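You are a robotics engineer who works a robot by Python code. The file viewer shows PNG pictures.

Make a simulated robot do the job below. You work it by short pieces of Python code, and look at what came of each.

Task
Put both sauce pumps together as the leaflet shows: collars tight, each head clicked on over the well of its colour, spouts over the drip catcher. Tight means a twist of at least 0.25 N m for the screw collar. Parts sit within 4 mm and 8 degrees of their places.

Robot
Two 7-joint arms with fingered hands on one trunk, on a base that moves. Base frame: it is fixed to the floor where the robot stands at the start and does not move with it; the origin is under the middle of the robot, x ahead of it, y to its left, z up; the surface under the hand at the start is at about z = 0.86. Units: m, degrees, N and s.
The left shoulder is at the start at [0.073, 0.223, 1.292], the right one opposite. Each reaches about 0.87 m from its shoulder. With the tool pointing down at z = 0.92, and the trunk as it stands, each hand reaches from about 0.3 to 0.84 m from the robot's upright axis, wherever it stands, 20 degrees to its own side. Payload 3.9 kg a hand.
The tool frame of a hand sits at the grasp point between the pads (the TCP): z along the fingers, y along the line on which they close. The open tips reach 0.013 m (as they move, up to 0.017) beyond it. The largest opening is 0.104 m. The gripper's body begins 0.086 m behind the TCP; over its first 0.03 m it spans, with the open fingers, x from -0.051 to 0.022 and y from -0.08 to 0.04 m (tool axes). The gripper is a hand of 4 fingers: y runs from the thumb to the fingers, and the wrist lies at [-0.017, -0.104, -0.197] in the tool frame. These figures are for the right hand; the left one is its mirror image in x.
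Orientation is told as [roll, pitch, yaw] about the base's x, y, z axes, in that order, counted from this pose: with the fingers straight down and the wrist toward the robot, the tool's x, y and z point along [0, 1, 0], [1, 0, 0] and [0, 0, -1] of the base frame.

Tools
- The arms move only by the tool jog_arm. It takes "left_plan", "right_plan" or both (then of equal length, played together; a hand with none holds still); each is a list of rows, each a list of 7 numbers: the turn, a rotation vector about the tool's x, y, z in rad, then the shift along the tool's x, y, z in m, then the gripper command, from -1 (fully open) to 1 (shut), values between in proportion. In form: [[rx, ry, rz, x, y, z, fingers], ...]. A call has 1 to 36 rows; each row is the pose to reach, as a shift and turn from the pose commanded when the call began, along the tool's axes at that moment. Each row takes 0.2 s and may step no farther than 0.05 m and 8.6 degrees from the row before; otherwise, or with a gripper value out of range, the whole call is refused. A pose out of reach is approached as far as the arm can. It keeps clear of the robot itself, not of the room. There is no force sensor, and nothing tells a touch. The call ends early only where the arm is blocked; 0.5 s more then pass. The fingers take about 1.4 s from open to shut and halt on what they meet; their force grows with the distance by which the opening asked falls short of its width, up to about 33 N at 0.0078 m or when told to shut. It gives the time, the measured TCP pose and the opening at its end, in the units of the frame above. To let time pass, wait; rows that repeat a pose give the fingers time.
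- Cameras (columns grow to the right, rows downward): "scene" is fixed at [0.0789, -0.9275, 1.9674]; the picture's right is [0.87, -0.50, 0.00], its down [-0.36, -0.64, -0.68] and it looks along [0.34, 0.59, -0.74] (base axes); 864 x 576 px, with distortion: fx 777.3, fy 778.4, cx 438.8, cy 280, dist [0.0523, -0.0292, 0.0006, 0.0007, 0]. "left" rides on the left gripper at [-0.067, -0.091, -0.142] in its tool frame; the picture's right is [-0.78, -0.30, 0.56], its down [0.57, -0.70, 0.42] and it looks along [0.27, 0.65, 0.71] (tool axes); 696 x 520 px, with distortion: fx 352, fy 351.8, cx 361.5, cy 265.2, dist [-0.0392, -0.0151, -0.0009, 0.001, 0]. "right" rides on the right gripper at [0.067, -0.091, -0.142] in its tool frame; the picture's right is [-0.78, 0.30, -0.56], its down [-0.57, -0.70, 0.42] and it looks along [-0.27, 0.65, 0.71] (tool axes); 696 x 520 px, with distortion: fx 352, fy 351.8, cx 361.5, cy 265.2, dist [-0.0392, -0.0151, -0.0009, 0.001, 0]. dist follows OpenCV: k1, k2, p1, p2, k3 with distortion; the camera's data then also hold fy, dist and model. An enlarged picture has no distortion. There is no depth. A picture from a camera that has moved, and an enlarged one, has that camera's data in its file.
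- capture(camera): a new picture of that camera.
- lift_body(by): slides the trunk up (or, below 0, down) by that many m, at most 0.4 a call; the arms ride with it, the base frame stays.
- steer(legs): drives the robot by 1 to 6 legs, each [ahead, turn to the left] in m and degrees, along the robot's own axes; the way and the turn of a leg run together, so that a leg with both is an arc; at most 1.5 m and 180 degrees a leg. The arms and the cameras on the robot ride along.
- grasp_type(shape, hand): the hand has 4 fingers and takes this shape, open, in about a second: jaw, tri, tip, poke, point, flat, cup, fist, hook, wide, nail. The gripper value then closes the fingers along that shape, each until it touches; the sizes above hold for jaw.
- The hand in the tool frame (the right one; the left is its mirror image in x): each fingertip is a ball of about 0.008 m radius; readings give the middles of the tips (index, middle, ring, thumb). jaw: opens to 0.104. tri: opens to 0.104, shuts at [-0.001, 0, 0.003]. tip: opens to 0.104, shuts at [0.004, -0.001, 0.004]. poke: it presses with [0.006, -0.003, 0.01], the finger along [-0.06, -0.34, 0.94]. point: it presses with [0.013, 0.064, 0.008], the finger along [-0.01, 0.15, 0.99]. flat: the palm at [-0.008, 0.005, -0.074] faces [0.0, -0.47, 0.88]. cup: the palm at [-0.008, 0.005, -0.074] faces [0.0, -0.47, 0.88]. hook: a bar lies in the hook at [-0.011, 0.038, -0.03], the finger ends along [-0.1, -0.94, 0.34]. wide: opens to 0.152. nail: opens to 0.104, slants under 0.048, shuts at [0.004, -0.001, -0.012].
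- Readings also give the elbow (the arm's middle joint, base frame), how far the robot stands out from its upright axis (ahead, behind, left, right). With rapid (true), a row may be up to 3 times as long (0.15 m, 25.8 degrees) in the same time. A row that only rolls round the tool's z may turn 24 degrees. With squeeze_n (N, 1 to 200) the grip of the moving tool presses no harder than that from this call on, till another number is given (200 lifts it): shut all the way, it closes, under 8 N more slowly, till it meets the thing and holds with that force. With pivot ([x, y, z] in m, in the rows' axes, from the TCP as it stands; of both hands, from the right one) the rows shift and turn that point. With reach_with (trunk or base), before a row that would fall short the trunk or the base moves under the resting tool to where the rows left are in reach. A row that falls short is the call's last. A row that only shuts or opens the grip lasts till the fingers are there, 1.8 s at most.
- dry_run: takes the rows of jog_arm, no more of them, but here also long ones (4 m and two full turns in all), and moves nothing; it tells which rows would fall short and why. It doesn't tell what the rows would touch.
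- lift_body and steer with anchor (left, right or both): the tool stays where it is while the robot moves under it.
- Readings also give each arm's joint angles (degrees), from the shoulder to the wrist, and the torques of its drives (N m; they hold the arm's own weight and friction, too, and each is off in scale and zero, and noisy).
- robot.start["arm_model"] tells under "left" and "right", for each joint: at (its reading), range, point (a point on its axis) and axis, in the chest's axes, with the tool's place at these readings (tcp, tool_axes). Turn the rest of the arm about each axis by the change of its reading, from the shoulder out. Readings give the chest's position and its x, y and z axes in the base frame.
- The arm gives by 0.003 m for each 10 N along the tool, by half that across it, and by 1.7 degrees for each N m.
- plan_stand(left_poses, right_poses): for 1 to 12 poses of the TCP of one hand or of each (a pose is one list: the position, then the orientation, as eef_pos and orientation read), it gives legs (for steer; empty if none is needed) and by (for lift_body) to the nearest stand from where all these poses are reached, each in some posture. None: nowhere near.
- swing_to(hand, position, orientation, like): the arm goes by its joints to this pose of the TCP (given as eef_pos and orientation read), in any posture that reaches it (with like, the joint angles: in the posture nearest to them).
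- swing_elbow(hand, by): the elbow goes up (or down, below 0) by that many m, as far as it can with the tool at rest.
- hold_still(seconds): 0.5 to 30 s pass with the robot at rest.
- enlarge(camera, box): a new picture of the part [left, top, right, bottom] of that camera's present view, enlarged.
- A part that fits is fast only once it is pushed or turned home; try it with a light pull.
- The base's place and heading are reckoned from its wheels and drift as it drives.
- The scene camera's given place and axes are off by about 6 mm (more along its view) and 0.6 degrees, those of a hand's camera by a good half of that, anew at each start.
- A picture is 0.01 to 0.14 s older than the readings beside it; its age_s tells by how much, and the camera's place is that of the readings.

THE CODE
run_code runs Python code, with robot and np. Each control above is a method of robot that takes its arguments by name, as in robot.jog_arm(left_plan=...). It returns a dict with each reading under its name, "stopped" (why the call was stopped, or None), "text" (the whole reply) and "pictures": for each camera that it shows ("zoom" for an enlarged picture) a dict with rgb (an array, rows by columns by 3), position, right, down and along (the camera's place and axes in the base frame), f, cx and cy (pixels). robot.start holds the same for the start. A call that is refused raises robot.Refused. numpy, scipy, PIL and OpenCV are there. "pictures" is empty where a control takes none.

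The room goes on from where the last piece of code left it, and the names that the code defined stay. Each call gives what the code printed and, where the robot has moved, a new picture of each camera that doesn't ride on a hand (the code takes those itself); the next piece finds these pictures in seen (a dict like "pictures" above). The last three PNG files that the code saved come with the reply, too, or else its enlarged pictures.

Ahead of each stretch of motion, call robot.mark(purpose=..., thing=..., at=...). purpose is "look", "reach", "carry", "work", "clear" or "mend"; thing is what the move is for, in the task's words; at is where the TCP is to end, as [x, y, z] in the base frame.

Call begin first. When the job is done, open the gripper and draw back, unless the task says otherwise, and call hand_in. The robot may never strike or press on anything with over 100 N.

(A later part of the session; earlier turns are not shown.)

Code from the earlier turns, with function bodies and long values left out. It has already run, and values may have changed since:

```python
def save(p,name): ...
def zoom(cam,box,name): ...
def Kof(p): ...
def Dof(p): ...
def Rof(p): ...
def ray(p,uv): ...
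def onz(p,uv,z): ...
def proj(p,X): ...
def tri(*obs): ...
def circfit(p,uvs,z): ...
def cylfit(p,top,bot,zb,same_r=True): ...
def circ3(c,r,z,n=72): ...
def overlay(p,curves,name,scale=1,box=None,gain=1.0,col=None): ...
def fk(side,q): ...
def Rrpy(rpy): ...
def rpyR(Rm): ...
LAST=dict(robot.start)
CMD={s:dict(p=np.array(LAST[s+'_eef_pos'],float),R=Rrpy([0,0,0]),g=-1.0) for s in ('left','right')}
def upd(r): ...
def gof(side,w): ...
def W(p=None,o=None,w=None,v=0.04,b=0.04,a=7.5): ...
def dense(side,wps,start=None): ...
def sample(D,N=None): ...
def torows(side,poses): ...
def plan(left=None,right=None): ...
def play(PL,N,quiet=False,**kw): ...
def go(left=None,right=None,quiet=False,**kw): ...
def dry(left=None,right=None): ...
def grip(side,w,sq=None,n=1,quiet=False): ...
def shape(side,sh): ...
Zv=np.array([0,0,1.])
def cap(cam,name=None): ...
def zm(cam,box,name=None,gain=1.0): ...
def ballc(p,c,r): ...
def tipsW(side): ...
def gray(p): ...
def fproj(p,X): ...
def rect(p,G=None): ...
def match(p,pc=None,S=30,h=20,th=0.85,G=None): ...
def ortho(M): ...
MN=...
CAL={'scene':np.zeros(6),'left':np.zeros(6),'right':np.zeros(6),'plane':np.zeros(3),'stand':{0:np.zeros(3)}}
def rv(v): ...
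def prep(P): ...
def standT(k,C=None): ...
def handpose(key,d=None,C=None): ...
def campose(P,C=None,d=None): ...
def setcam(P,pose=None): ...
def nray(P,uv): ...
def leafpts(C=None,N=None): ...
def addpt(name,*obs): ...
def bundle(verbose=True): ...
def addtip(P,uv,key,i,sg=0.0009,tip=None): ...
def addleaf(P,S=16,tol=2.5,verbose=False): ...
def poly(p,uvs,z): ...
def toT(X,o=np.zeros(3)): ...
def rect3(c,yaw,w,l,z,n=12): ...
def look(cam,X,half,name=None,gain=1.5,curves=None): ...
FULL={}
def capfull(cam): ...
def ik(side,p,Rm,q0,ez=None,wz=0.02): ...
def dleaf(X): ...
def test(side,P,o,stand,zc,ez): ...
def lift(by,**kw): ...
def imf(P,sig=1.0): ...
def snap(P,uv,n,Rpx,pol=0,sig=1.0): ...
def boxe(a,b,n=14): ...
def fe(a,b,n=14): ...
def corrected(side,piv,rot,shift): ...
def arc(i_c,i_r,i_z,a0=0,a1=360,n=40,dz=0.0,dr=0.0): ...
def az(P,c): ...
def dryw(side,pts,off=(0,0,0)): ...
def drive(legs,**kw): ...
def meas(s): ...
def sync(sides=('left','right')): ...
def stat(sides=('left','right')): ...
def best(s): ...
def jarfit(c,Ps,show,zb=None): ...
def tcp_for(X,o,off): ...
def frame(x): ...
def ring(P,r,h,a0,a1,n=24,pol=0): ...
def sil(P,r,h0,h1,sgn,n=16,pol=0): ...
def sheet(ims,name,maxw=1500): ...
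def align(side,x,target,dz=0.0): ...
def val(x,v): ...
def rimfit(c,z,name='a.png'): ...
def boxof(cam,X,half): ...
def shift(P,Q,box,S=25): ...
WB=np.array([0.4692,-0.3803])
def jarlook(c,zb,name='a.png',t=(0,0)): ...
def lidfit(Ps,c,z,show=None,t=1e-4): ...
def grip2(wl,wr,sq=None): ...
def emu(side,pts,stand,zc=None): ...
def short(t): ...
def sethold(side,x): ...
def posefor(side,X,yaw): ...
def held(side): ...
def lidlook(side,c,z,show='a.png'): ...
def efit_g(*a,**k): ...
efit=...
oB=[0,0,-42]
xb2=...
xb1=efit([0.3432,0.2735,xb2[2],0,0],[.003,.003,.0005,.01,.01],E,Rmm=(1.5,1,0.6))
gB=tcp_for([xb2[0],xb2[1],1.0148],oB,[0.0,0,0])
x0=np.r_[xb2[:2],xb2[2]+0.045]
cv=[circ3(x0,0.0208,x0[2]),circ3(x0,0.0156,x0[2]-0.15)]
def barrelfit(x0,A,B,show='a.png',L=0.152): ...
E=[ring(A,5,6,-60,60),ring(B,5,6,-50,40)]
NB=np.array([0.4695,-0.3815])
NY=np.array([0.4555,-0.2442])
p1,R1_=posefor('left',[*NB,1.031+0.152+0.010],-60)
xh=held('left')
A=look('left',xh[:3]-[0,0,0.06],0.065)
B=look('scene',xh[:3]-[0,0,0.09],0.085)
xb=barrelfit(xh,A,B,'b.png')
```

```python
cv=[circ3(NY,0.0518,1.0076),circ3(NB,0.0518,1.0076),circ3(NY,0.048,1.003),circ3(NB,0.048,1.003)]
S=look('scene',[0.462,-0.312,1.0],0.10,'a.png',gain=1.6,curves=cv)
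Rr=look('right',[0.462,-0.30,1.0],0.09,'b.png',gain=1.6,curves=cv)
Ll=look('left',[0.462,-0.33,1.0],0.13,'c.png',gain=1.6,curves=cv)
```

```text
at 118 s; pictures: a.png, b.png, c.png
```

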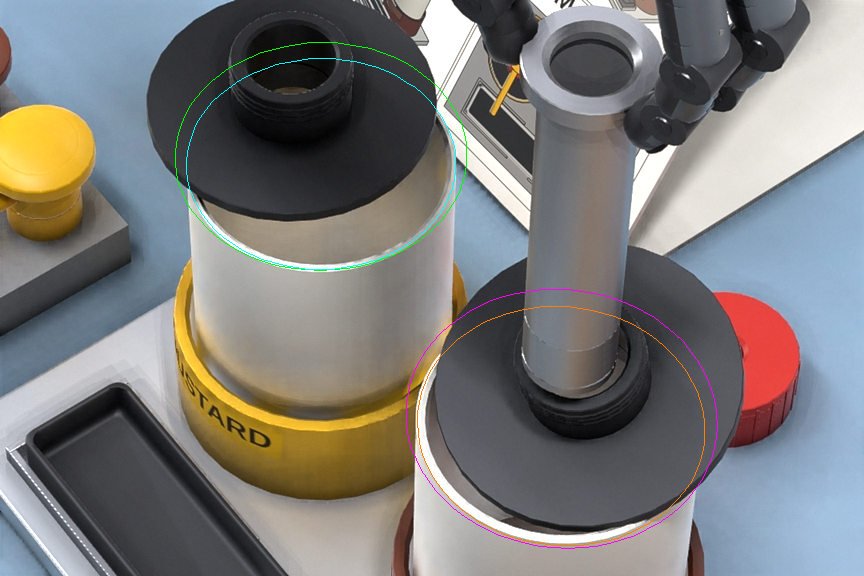

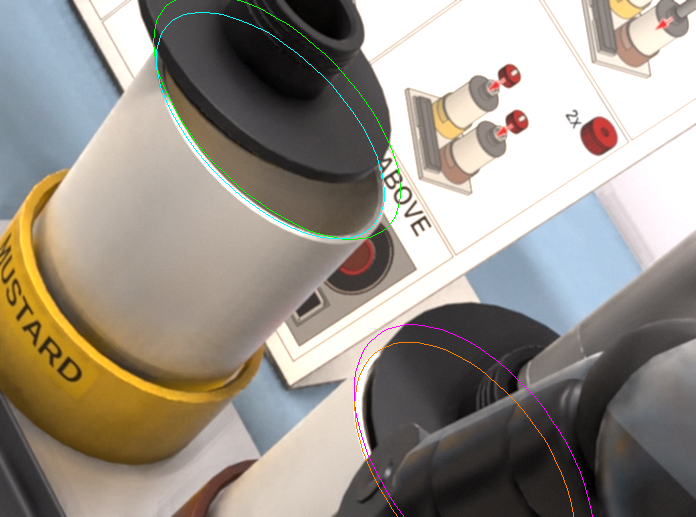

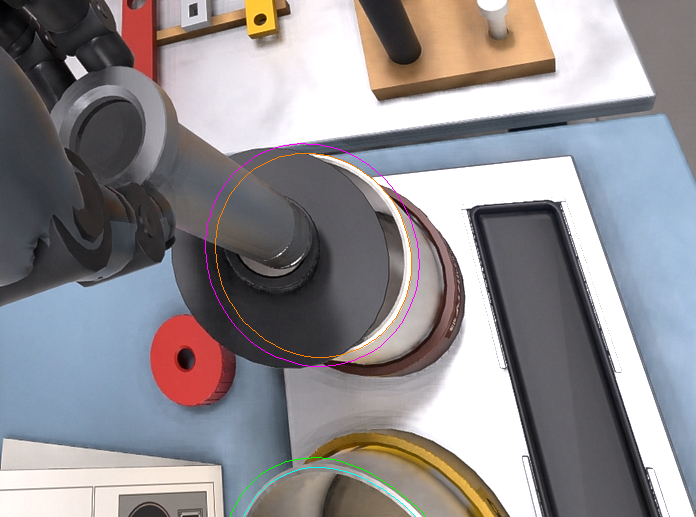

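```python
cY=onz(S,(291,55),1.04); cB=onz(S,(584,362),1.038); print(cY,cB)
S2=look('scene',cY-[0,0,0.02],0.06); R2=look('right',cY-[0,0,0.02],0.06)
E=[ring(S2,0.0518,-0.0274,-80,80),ring(S2,0.0518,-0.0234,100,260),ring(S2,0.0171,0,-70,70),ring(R2,0.0518,-0.0274,-80,80),ring(R2,0.0518,-0.0234,100,260),ring(R2,0.0171,0,-70,70)]
xY=efit([*cY,0,0],[.006,.006,.006,.1,.1],E,Rmm=(6,4,2,1),show='a.png',gain=1.8); print(xY,np.degrees(xY[3:5]))
S3=look('scene',cB-[0,0,0.02],0.06); L3=look('left',cB-[0,0,0.02],0.07)
E=[ring(S3,0.0518,-0.0274,-80,80),ring(S3,0.0518,-0.0234,100,160),ring(S3,0.0518,-0.0234,200,260),ring(L3,0.0518,-0.0274,-80,60),ring(L3,0.0518,-0.0234,70,130),ring(L3,0.0518,-0.0234,210,270)]
xB=efit([*cB,0,0],[.006,.006,.006,.1,.1],E,Rmm=(6,4,2,1),show='b.png',gain=1.8); print(xB,np.degrees(xB[3:5]))
st=dict(p=np.array([0.4556,-0.2437,1.0198]),R=Rrpy([0,0,-55]),g=gof('left',0.06))
for p,Rm,g in sample(dense('left',[W(st['p']+[0,0,0.055],v=0.025,b=0.03),W(gB+[0.01,-0.02,0.07],oB,0.06,b=0.04),W(gB+[0,0,0.035],v=0.015)],st))[:5]: print(p-st['p'],g)
```

```text
[ 0.4556 -0.2232  1.04  ] [ 0.4747 -0.3847  1.038 ]
edges med|r| mm [(23, 0.23), (24, 0.12), (18, 0.36), (20, 0.39), (14, 0.45), (23, 0.09)]
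[ 0.4558 -0.2227  1.0383 -0.0002 -0.0067] [-0.0124 -0.3832]
edges med|r| mm [(22, 0.18), (8, 0.23), (10, 0.3), (15, 0.24), (17, 0.39), (16, 0.25)]
[ 0.4743 -0.378   1.0337 -0.0789  0.0858] [-4.5195  4.9167]
[0.     0.     0.0123] -0.15384615384615397
[-0.0002  0.001   0.0367] -0.15384615384615397
[-0.0051  0.0229  0.0552] -0.15384615384615397
[-0.0136  0.0612  0.0564] -0.15384615384615397
[-0.0221  0.0995  0.0573] -0.15384615384615397
at 118 s; pictures: a.png, b.png
```

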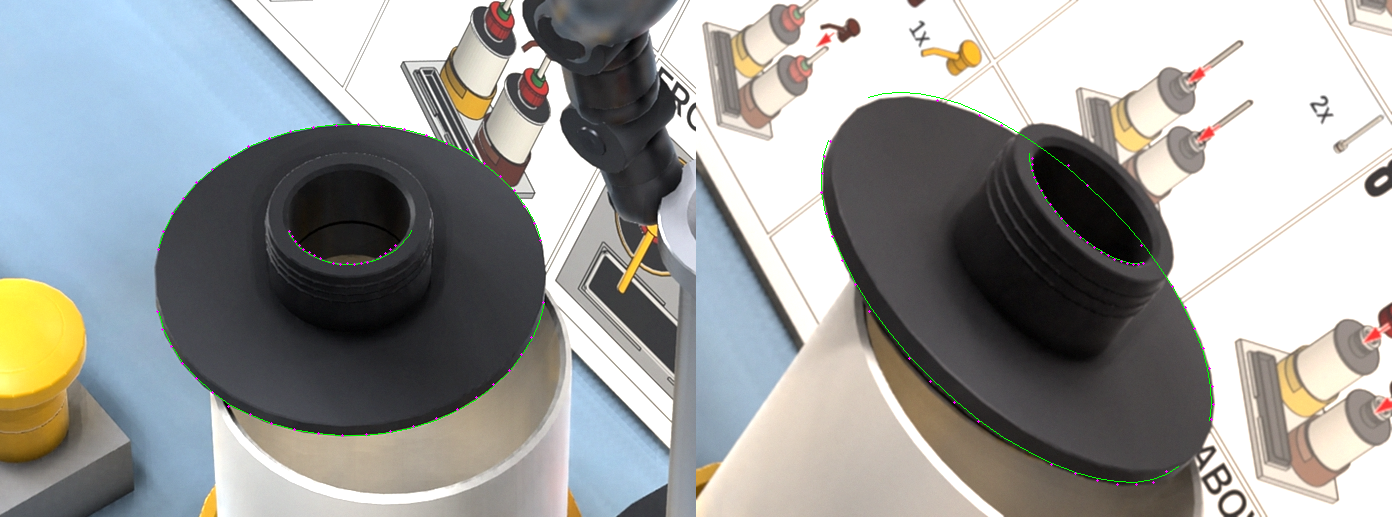

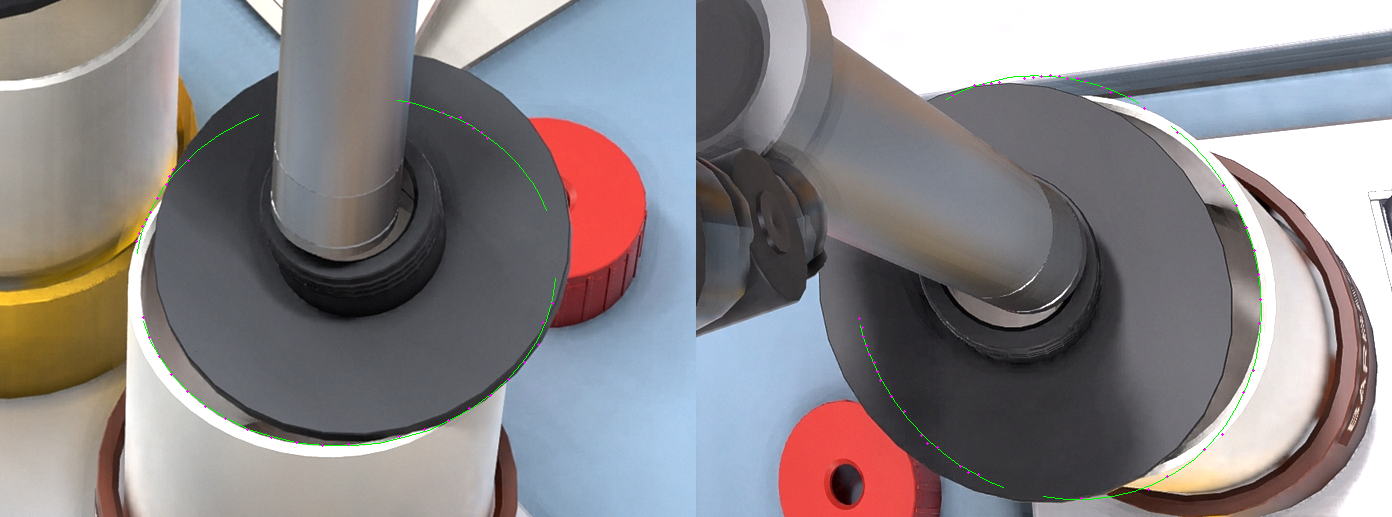

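```python
robot.mark(purpose='mend',thing='lids',at=[0.45,0.03,1.225])
c=CMD['left']['p'].copy()
go(left=[W(c+[0,0,0.04],v=0.02)],quiet=True)
go(left=[W([0.45,0.0,1.23],[0,0,-58])],quiet=True)
S3=look('scene',cB-[0,0,0.02],0.06); L3=look('left',cB-[0,0,0.02],0.06)
overlay(S3,[],'a.png',gain=1.8); overlay(L3,[],'b.png',gain=1.8)
```

```text
at 122 s; pictures: scene, a.png, b.png
```

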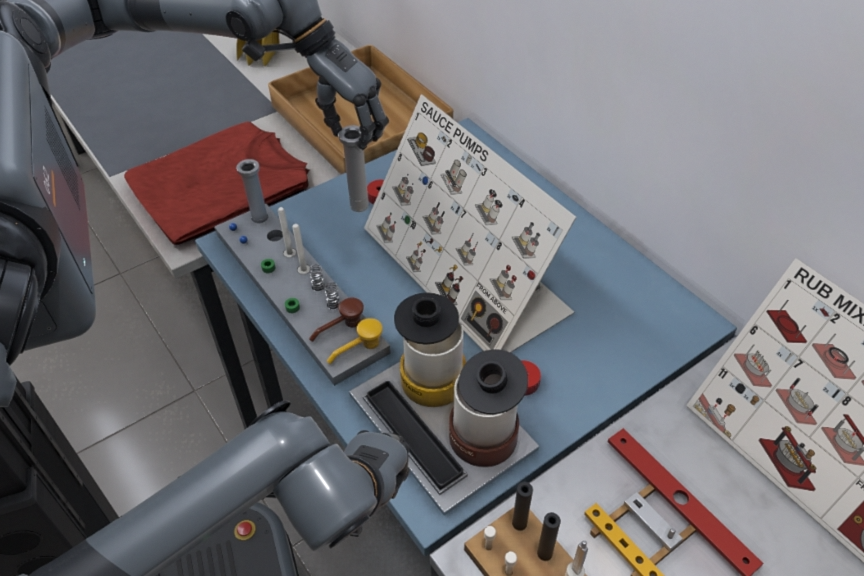

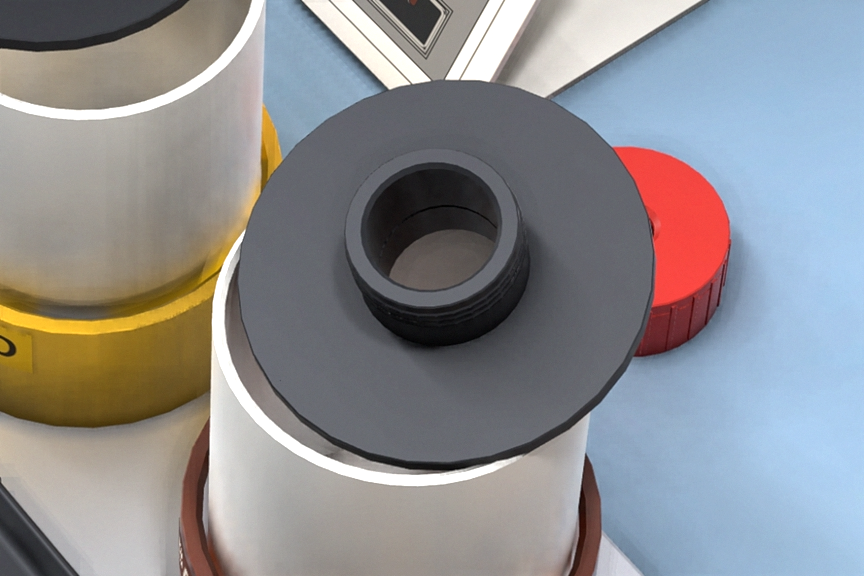

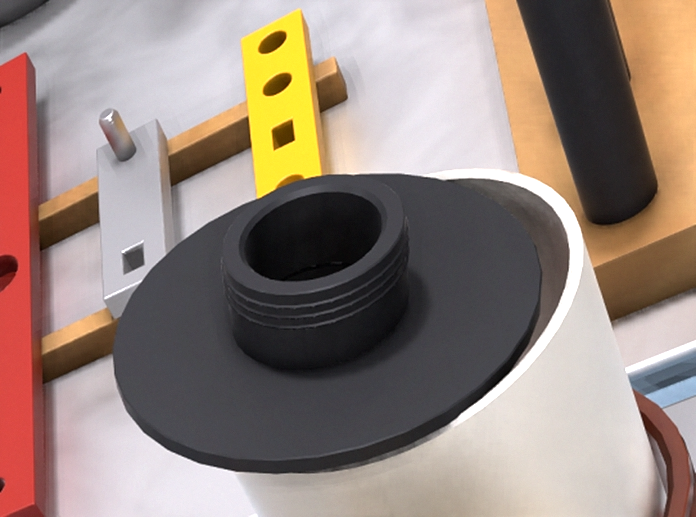

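```python
top=tri((S3,(432,227)),(L3,(313,234)))[0]; dc=tri((S3,(447,272)),(L3,(327,318)))[0]; print(top,dc)
ax=(top-dc)/np.linalg.norm(top-dc)
E=[ring(S3,0.0518,-0.0274,-60,60),ring(S3,0.0518,-0.0234,100,260),ring(S3,0.0171,0,0,360),ring(L3,0.0518,-0.0274,-80,60),ring(L3,0.0518,-0.0234,100,260),ring(L3,0.0171,0,-70,70)]
xB=efit([*top,ax[0]/ax[2],ax[1]/ax[2]],[.003,.003,.003,.1,.1],E,Rmm=(3,2,1),show='a.png',gain=1.8); print(xB,np.degrees(np.arctan(xB[3:5])))
def tilted(x,yaw):
    a=frame(x)[2]; rot=np.cross(Zv,a); rot=rot/(np.linalg.norm(rot)+1e-12)*np.arccos(np.clip(a[2],-1,1)); return rv(rot)@Rrpy([0,0,yaw]),a
Rg,a=tilted(xB,20); gR=xB[:3]-0.0065*a
p2=np.array([*NB,1.0245])
dry(right=[W([0.40,-0.42,1.12],Rg,0.066),W(gR+0.04*a),W(gR),W(p2+[0,0,0.02],[0,0,20]),W(p2),W(p2+[0,0,0.06]),W([*NY,1.09],[0,0,30]),W([*NY,1.024])])
```

```text
[ 0.4762 -0.3789  1.0356] [ 0.4818 -0.378   1.0109]
edges med|r| mm [(24, 0.08), (22, 0.04), (24, 0.2), (23, 0.09), (22, 0.08), (23, 0.13)]
[ 0.4761 -0.379   1.0362 -0.2582 -0.0596] [-14.4781  -3.4133]
17 rows: every row is in reach
right fingertips at the last pose, as now bent (base frame): [[0.484, -0.218, 1.02], [0.495, -0.235, 1.02], [0.464, -0.275, 1.078], [0.42, -0.265, 1.021]]
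at 122 s; pictures: scene, a.png
```

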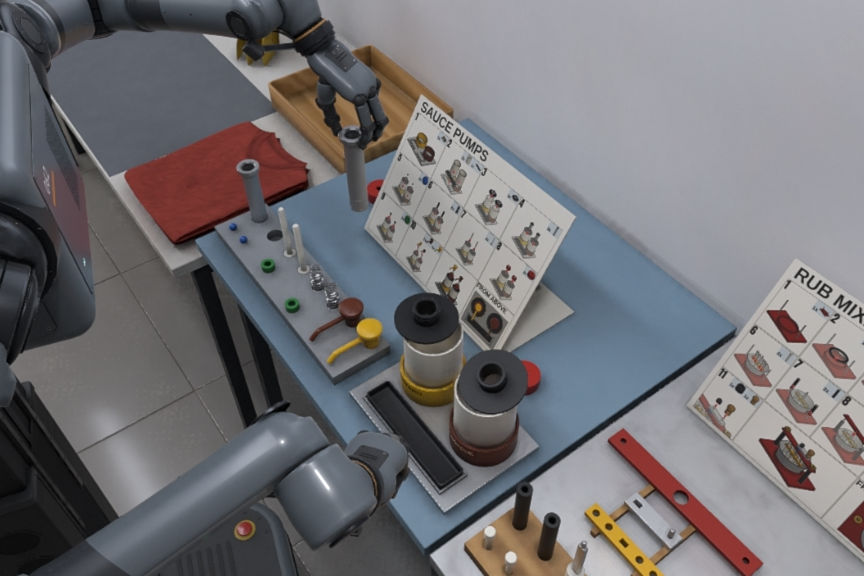

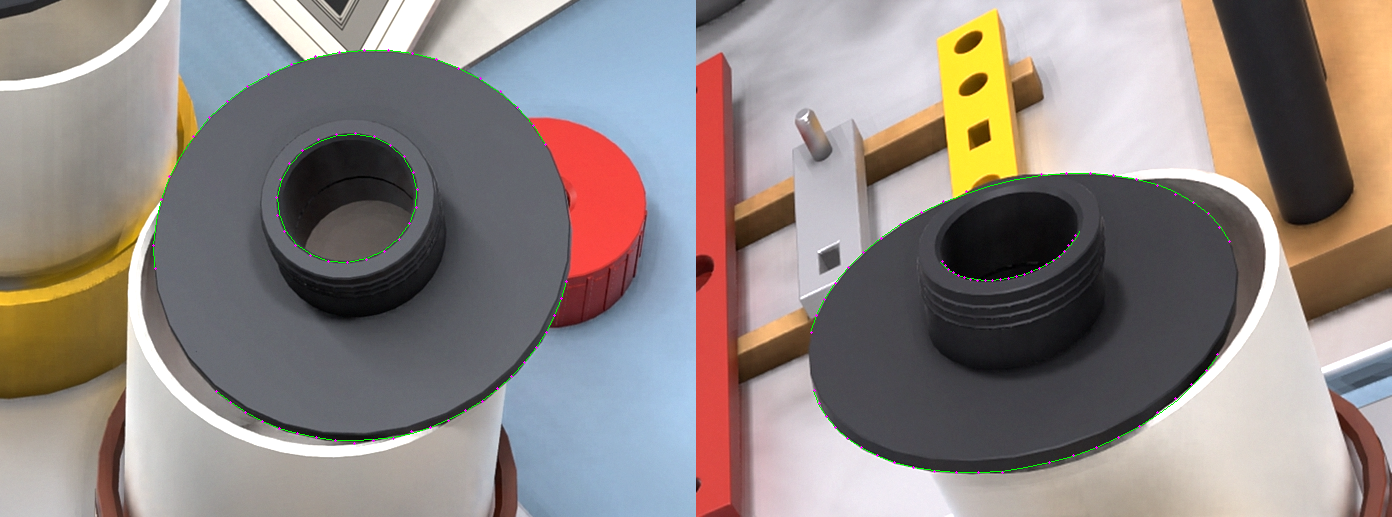

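```python
Rg,a=tilted(xB,0); gR=xB[:3]-0.0055*a+Rg@np.array([0.001,0,0])
robot.mark(purpose='mend',thing='lid',at=list(gR))
go(right=[W([0.40,-0.42,1.13],Rg,0.068,b=0.05),W(gR+0.06*a,b=0.02),W(gR+0.03*a,v=0.012)])
xx=xB.copy()
def lidcurves(x):
    e1,e2,a=frame(x); t=np.linspace(0,2*np.pi,73)[:,None]; return [x[:3]+h*a+r*(np.cos(t)*e1+np.sin(t)*e2) for r,h in ((0.0171,0),(0.0518,-0.0234))]
A=look('right',xB[:3]-[0,0,0.01],0.065,'a.png',gain=1.8,curves=lidcurves(xB)); print(best('right')[0]-CMD['right']['p'])
```

```text
right pos [ 0.4696 -0.379   1.0597] o [  3.4 -14.4  -0. ] w 0.0658 err mm [-0.3  0.4 -0.2] deg [-0.   0.1  0.4]
   q [3.2, 24.6, -21.9, 107.6, 9.1, -50.5, 23.6] elbow [-0.0225, -0.4442, 1.1704] tau [9.06, 3.51, 4.02, 10.13, -1.0, 0.86, 0.02]
t 124.9 chest z 1.4404 stopped None
[ 0.0001  0.0008 -0.001 ]
at 125 s; pictures: scene, a.png
```

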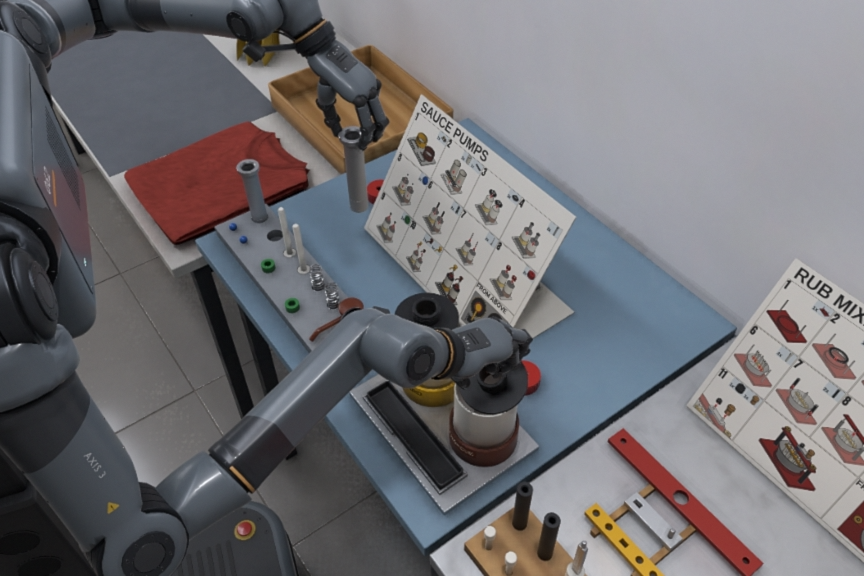

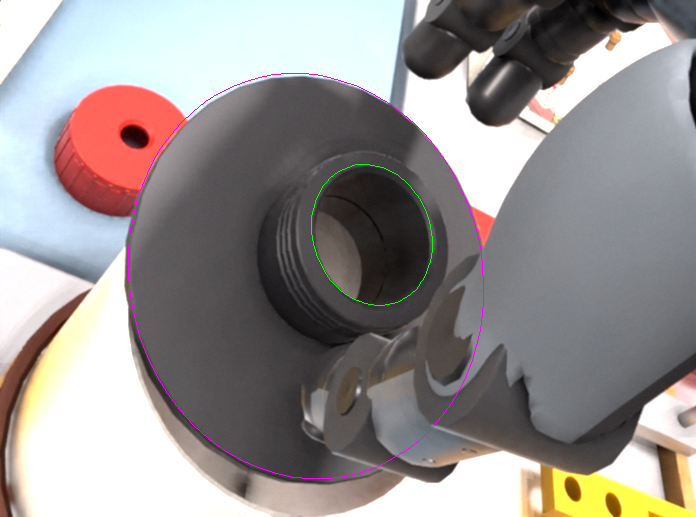

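```python
go(right=[W(gR,v=0.012)],quiet=True)
grip('right',0.0,sq=20)
go(right=[W(gR+[0,0,0.022],v=0.01,b=0.005),W([NB[0]-0.001,NB[1],1.047],[0,0,0],v=0.01,a=5)])
pR,RR=best('right'); cl=pR+[0.0,-0.001,0.006]
def lid3(side,cl,show='a.png',t=(0,0)):
    A=look('right',cl-[0,0,0.012],0.065); B=look('scene',cl-[0,0,0.025],0.065); C=look('left',cl-[0,0,0.025],0.065)
    E=[ring(A,0.0518,-0.0234,-110,-20),ring(A,0.0518,-0.0274,-20,40),ring(A,0.0171,0,-110,10),ring(B,0.0518,-0.0274,-70,80),ring(C,0.0518,-0.0274,-80,80),ring(C,0.0171,0,-50,50)]
    x=efit([*cl,*t],[.003,.003,.003,.04,.04],E,Rmm=(3,2,1),show=show,gain=1.8); print(x,np.degrees(x[3:5])); return x,A,B,C
xl,A,B,C=lid3('right',cl)
E=[sil(B,0.048,-0.07,-0.01,-1),sil(B,0.048,-0.07,-0.01,1),ring(B,0.0458,0,-45,55),ring(C,0.0458,0,-60,60),sil(C,0.048,-0.04,-0.005,1),sil(C,0.048,-0.04,-0.005,-1)]
xJ=efit([*NB,1.003,0,0],[.003,.003,.0005,.003,.003],E,Rmm=(2,1.5,1)); print('jar',xJ)
```

```text
right pos [ 0.478  -0.3784  1.0304] o [  3.4 -14.3  -0. ] w 0.0342 err mm [ 0.6 -0.7 -0.5] deg [-0.   0.2  0.4]
   q [3.8, 23.0, -22.8, 101.9, 7.9, -46.0, 23.3] elbow [-0.0189, -0.4379, 1.1743] tau [9.82, 2.73, 3.74, 9.64, -1.09, 0.98, 0.04]
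t 127.7 chest z 1.4403 stopped None
   tips [[0.009, 0.0255, 0.004], [-0.0103, 0.0247, 0.0042], [-0.0292, -0.0072, -0.0555], [-0.0002, -0.0267, 0.003]]
right pos [ 0.4693 -0.3821  1.0462] o [-0.1  0.  -0. ] w 0.0327 err mm [ 0.8 -0.6 -0.8] deg [-0.1  0.  -0. ]
   q [12.3, 25.0, -24.1, 102.4, 14.5, -67.4, 22.8] elbow [0.0228, -0.4494, 1.1845] tau [12.03, 2.83, 4.26, 9.27, -1.0, 0.61, 0.03]
t 129.5 chest z 1.4404 stopped None
edges med|r| mm [(23, 0.14), (12, 0.45), (8, 0.36), (24, 0.12), (24, 0.22), (24, 0.06)]
[ 0.469  -0.3819  1.0529 -0.0057  0.0313] [-0.3246  1.7916]
edges med|r| mm [(16, 0.13), (15, 0.08), (21, 0.37), (24, 0.08), (15, 0.09), (9, 0.31)]
jar [ 0.4691 -0.3808  1.0034  0.0003  0.004 ]
at 130 s; pictures: scene, a.png
```

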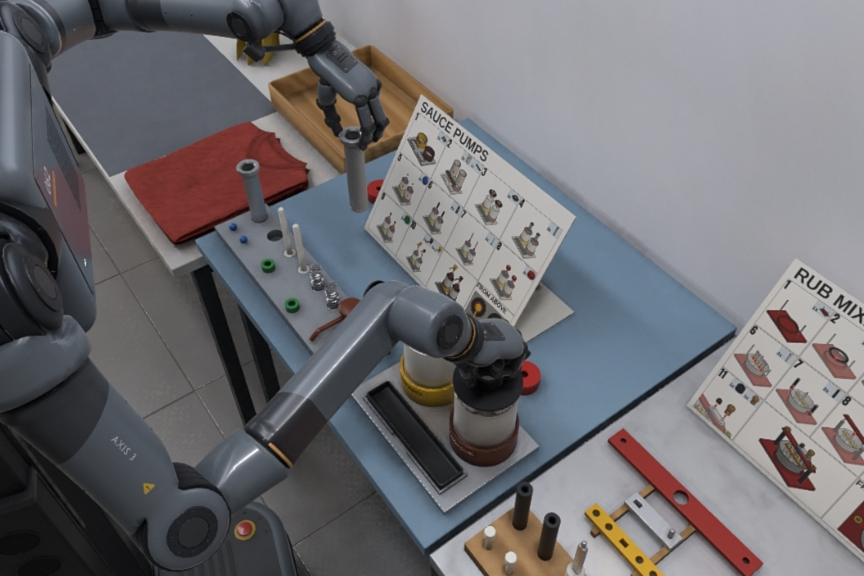

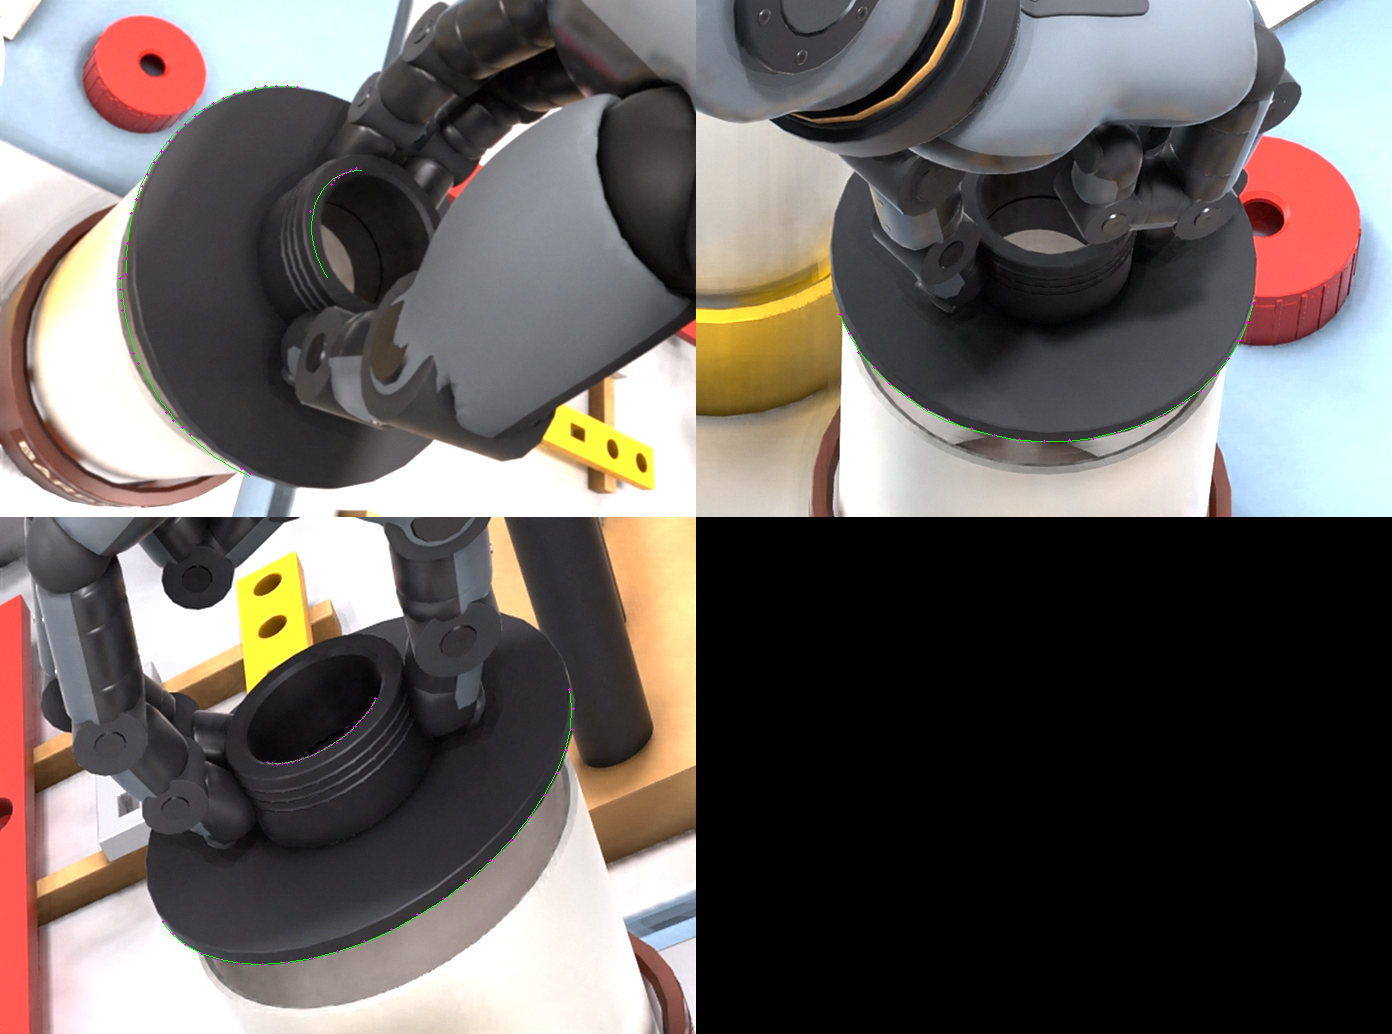

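```python
E=[ring(A,0.0518,-0.0234,-110,-40),ring(A,0.0171,0,-110,10),ring(B,0.0518,-0.0274,-70,80),ring(C,0.0518,-0.0274,-80,80),ring(C,0.0171,0,-50,50)]
xl=efit([0.469,-0.3825,1.0529,0,0.015],[.003,.003,.003,.02,.02],E,Rmm=(1.5,1)); print(xl)
NB=np.array([0.4692,-0.381])
p1,R1_=align('right',xl,NB,0); dz=xl[2]-1.0312
go(right=[W(p1-[0,0,0.008],R1_,v=0.005,b=0.001),W(p1-[0,0,dz+0.002],v=0.004)])
cv=[circ3(NB,0.0518,1.0037),circ3(NB,0.0171,1.031)]
C1=look('left',[*NB,1.01],0.065,'a.png',gain=1.8,curves=cv)
grip('right',0.07)
C2=look('left',[*NB,1.01],0.065,'b.png',gain=1.8,curves=cv)
```

```text
edges med|r| mm [(24, 0.13), (7, 0.32), (24, 0.21), (24, 0.18), (24, 0.08)]
[ 0.4691 -0.3819  1.0528 -0.0076  0.0326]
right pos [ 0.4689 -0.3797  1.0241] o [1.8 0.3 0.1] w 0.0325 err mm [0.4 0.6 0.7] deg [-0.1 -0.1  0.1]
   q [11.5, 24.3, -24.0, 99.3, 15.9, -63.8, 22.1] elbow [0.0189, -0.4492, 1.1797] tau [11.14, 2.81, 3.73, 8.93, -0.93, 0.56, 0.08]
t 131.3 chest z 1.4404 stopped None
right pos [ 0.469  -0.3798  1.0236] o [1.8 0.4 0.1] w 0.071 err mm [0.5 0.5 0.2] deg [-0.1 -0.   0.1]
   q [11.6, 24.3, -24.0, 99.2, 16.0, -63.8, 22.1] elbow [0.0189, -0.4492, 1.1797] tau [11.73, 3.3, 4.15, 9.5, -0.99, 0.61, 0.04]
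t 132.8 chest z 1.4404 stopped None
   tips [[0.0111, 0.0422, 0.0038], [-0.0108, 0.0421, 0.0039], [-0.0302, -0.0067, -0.0547], [0.0001, -0.0435, 0.0024]]
at 133 s; pictures: scene, a.png, b.png
```

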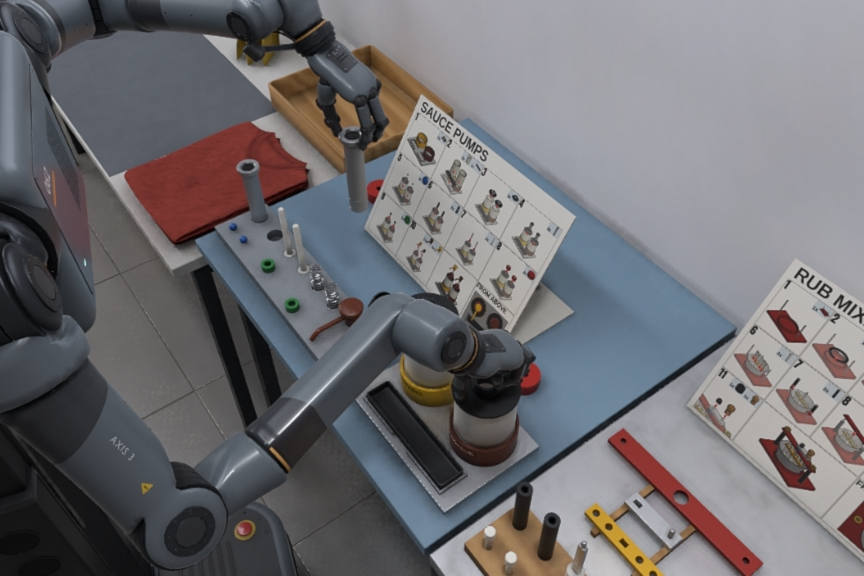

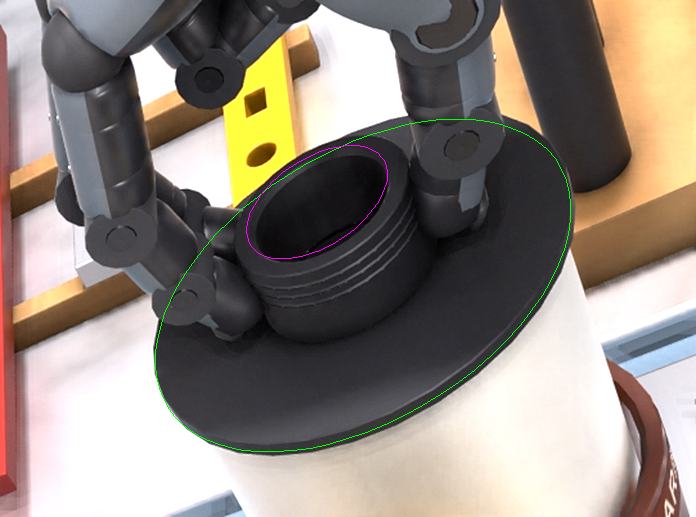

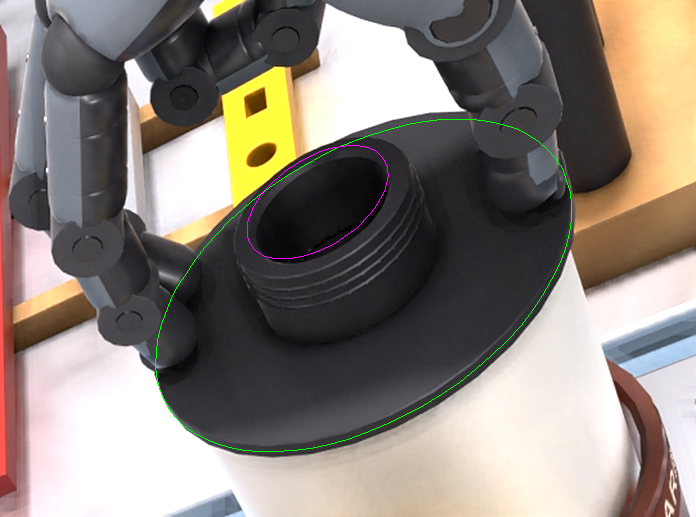

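```python
c=CMD['right']['p'].copy()
go(right=[W(c+[0,0,0.05],v=0.015)],quiet=True)
C3=look('left',[*NB,1.01],0.065); print(shift(C2,C3,(200,360,420,470)))
gY=np.array([xY[0],xY[1]+0.001,xY[2]-0.0055])
go(right=[W(gY+[0,-0.02,0.05],[0,0,0],b=0.02),W(gY+[0,0,0.03],v=0.012)])
A=look('right',xY[:3]-[0,0,0.01],0.065,'a.png',gain=1.8,curves=lidcurves(xY))
S=look('scene',[*NB,1.01],0.065,'b.png',gain=1.8,curves=cv)
```

```text
(0, 0, 0.982, 'px/mm', np.float64(3.8618028470230255))
right pos [ 0.4555 -0.2215  1.0623] o [-0.1  0.3 -0.1] w 0.0711 err mm [-0.3  0.2 -0.5] deg [-0.1  0.3 -0.1]
   q [15.9, 12.3, -39.0, 102.9, -1.9, -76.4, 37.1] elbow [0.0488, -0.3866, 1.1708] tau [10.56, -1.17, 3.41, 9.85, -1.04, 0.52, -0.02]
t 136.1 chest z 1.4397 stopped None
at 136 s; pictures: scene, a.png, b.png
```

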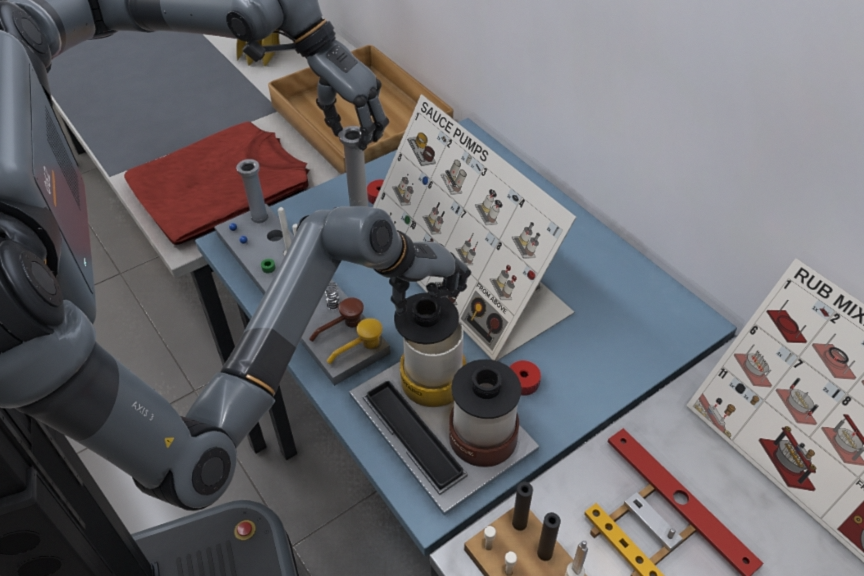

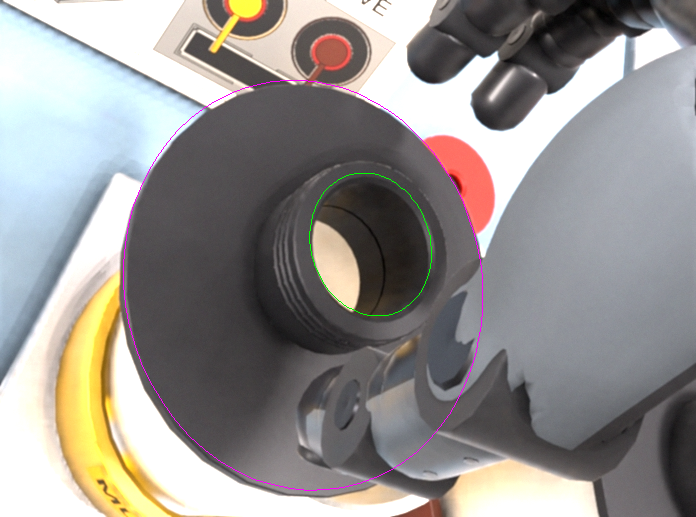

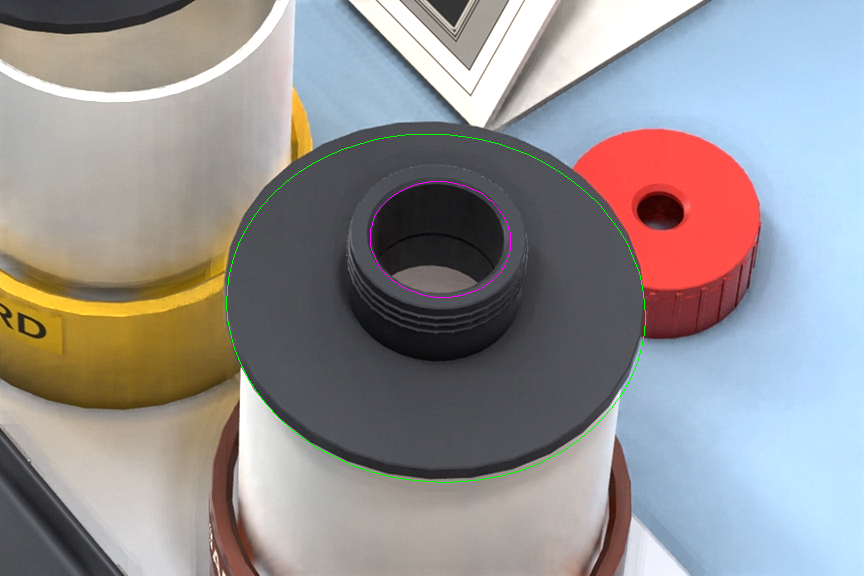

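```python
robot.mark(purpose='mend',thing='lid',at=[*NY,1.025])
go(right=[W(gY+[-0.0005,0,0],v=0.012)],quiet=True)
grip('right',0.0,sq=20,quiet=True)
go(right=[W(gY+[0,0,0.010],v=0.006,b=0.004),W([NY[0],NY[1]+0.001,gY[2]+0.010],v=0.008)])
pR,RR=best('right'); cl=pR+[0.0,-0.001,0.006]
A=look('right',cl-[0,0,0.012],0.065); B=look('scene',cl-[0,0,0.025],0.065); C=look('left',cl-[0,0,0.025],0.065)
E=[ring(A,0.0518,-0.0234,-110,-40),ring(A,0.0171,0,-110,10),ring(B,0.0518,-0.0274,-70,80),ring(B,0.0171,0,-60,60),ring(C,0.0518,-0.0274,-20,80)]
xl=efit([*cl,0,0],[.003,.003,.003,.02,.02],E,Rmm=(2.5,1.5,1),show='a.png',gain=1.7); print(xl)
E=[sil(B,0.048,-0.07,-0.01,-1),sil(B,0.048,-0.04,-0.01,1),ring(B,0.0458,0,-45,55),ring(C,0.0458,0,0,60)]
xJ=efit([*NY,1.003,0,0],[.002,.002,.0005,.003,.003],E,Rmm=(1.5,1)); print('jar',xJ)
```

```text
right pos [ 0.4549 -0.2428  1.0427] o [-0.   0.3 -0.1] w 0.0314 err mm [-0.6  0.4 -0.1] deg [ 0.   0.3 -0.1]
   q [13.8, 14.3, -37.7, 102.1, -0.9, -72.7, 35.8] elbow [0.0387, -0.3936, 1.1682] tau [11.28, -1.64, 2.97, 9.81, -1.28, 0.54, 0.05]
t 140.8 chest z 1.4397 stopped None
edges med|r| mm [(24, 0.12), (23, 0.05), (24, 0.08), (23, 0.22), (16, 0.75)]
[ 0.4538 -0.2449  1.0499  0.0081 -0.0009]
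edges med|r| mm [(16, 0.06), (16, 0.09), (23, 0.07), (22, 0.19)]
jar [ 0.4549 -0.2448  1.0029  0.0002  0.0002]
at 141 s; pictures: scene, a.png
```

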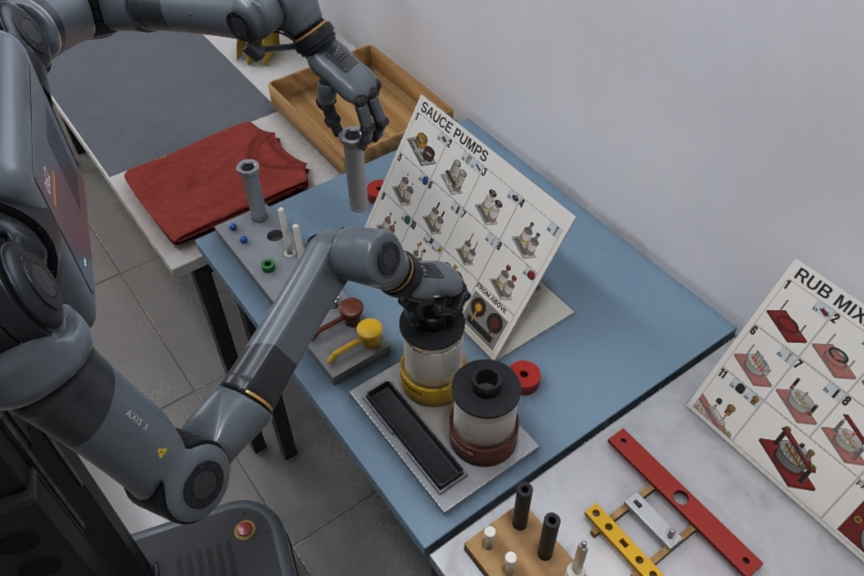

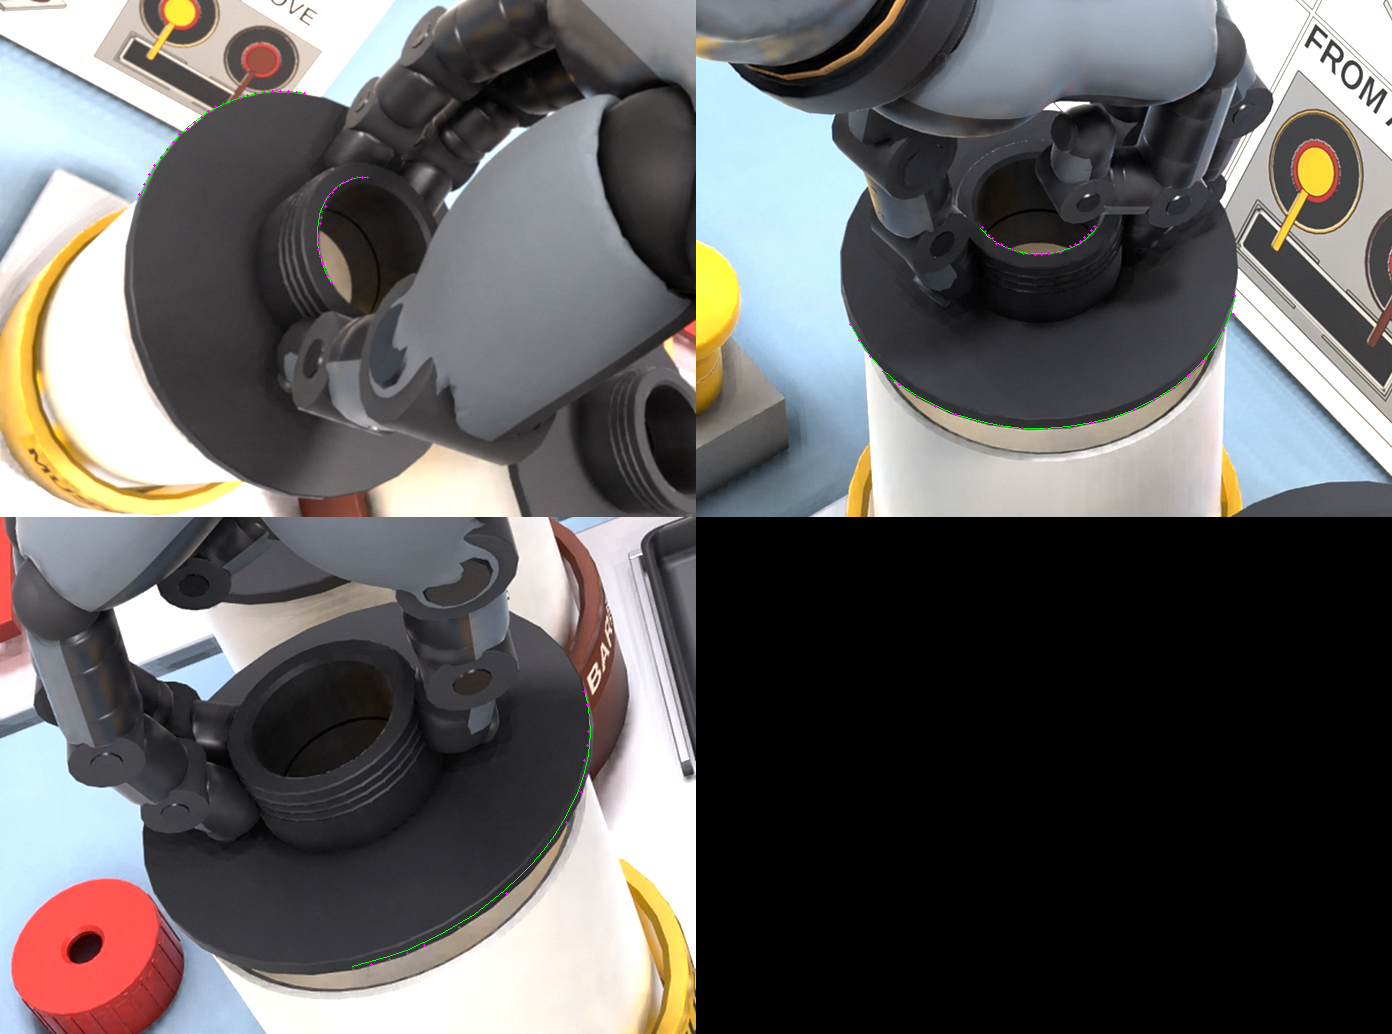

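```python
NY=xJ[:2].copy()
p1,R1_=align('right',xl,NY,0); dz=xl[2]-1.0308
go(right=[W(p1-[0,0,0.007],R1_,v=0.005,b=0.001),W(p1-[0,0,dz+0.002],v=0.004)])
robot.mark(purpose='clear',thing='lid',at=[0.25,-0.50,1.10])
grip('right',0.07,quiet=True)
def rise(side,dz,v=0.016): go(**{side:[W(CMD[side]['p']+[0,0,dz],v=v)]},quiet=True)
rise('right',0.05)
def predcam(side,p,o):
    Rm=Rrpy(o); P=dict(FULL[side]); return setcam(P,(np.asarray(p)+Rm@(MN[side][0]+CAL[side][:3]),Rm@rv(CAL[side][3:])@MN[side][1]))
for p,o in [([0.25,-0.5,1.10],[0,0,15]),([0.25,-0.5,1.08],[0,0,5]),([0.25,-0.5,1.05],[0,0,10])]:
    print(p,o,proj(predcam('right',p,o),[[*NB,1.04],[*NY,1.04],[*NB,1.15],[*NY,1.15]]).round().tolist())
S=look('scene',[0.462,-0.312,1.02],0.10,'a.png',gain=1.6,curves=[circ3(NY,0.0171,1.031),circ3(NB,0.0171,1.031),circ3(NY,0.0518,1.0076),circ3(NB,0.0518,1.0076)])
```

```text
right pos [ 0.4583 -0.2423  1.025 ] o [-0.1 -0.3 -0.1] w 0.0319 err mm [1.7 0.8 3.3] deg [-0.1  0.2 -0.1]
   q [13.3, 14.1, -38.5, 99.1, -2.2, -69.1, 36.6] elbow [0.0362, -0.3952, 1.1682] tau [9.17, -0.73, 2.89, 8.22, -0.78, 0.56, -0.01]
t 142.2 chest z 1.4404 stopped None
[0.25, -0.5, 1.1] [0, 0, 15] [[354.0, 128.0], [254.0, 27.0], [429.0, 35.0], [306.0, -92.0]]
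[0.25, -0.5, 1.08] [0, 0, 5] [[327.0, 90.0], [199.0, -17.0], [403.0, -25.0], [250.0, -154.0]]
[0.25, -0.5, 1.05] [0, 0, 10] [[364.0, 77.0], [243.0, -37.0], [454.0, -44.0], [307.0, -173.0]]
at 145 s; pictures: scene, a.png
```

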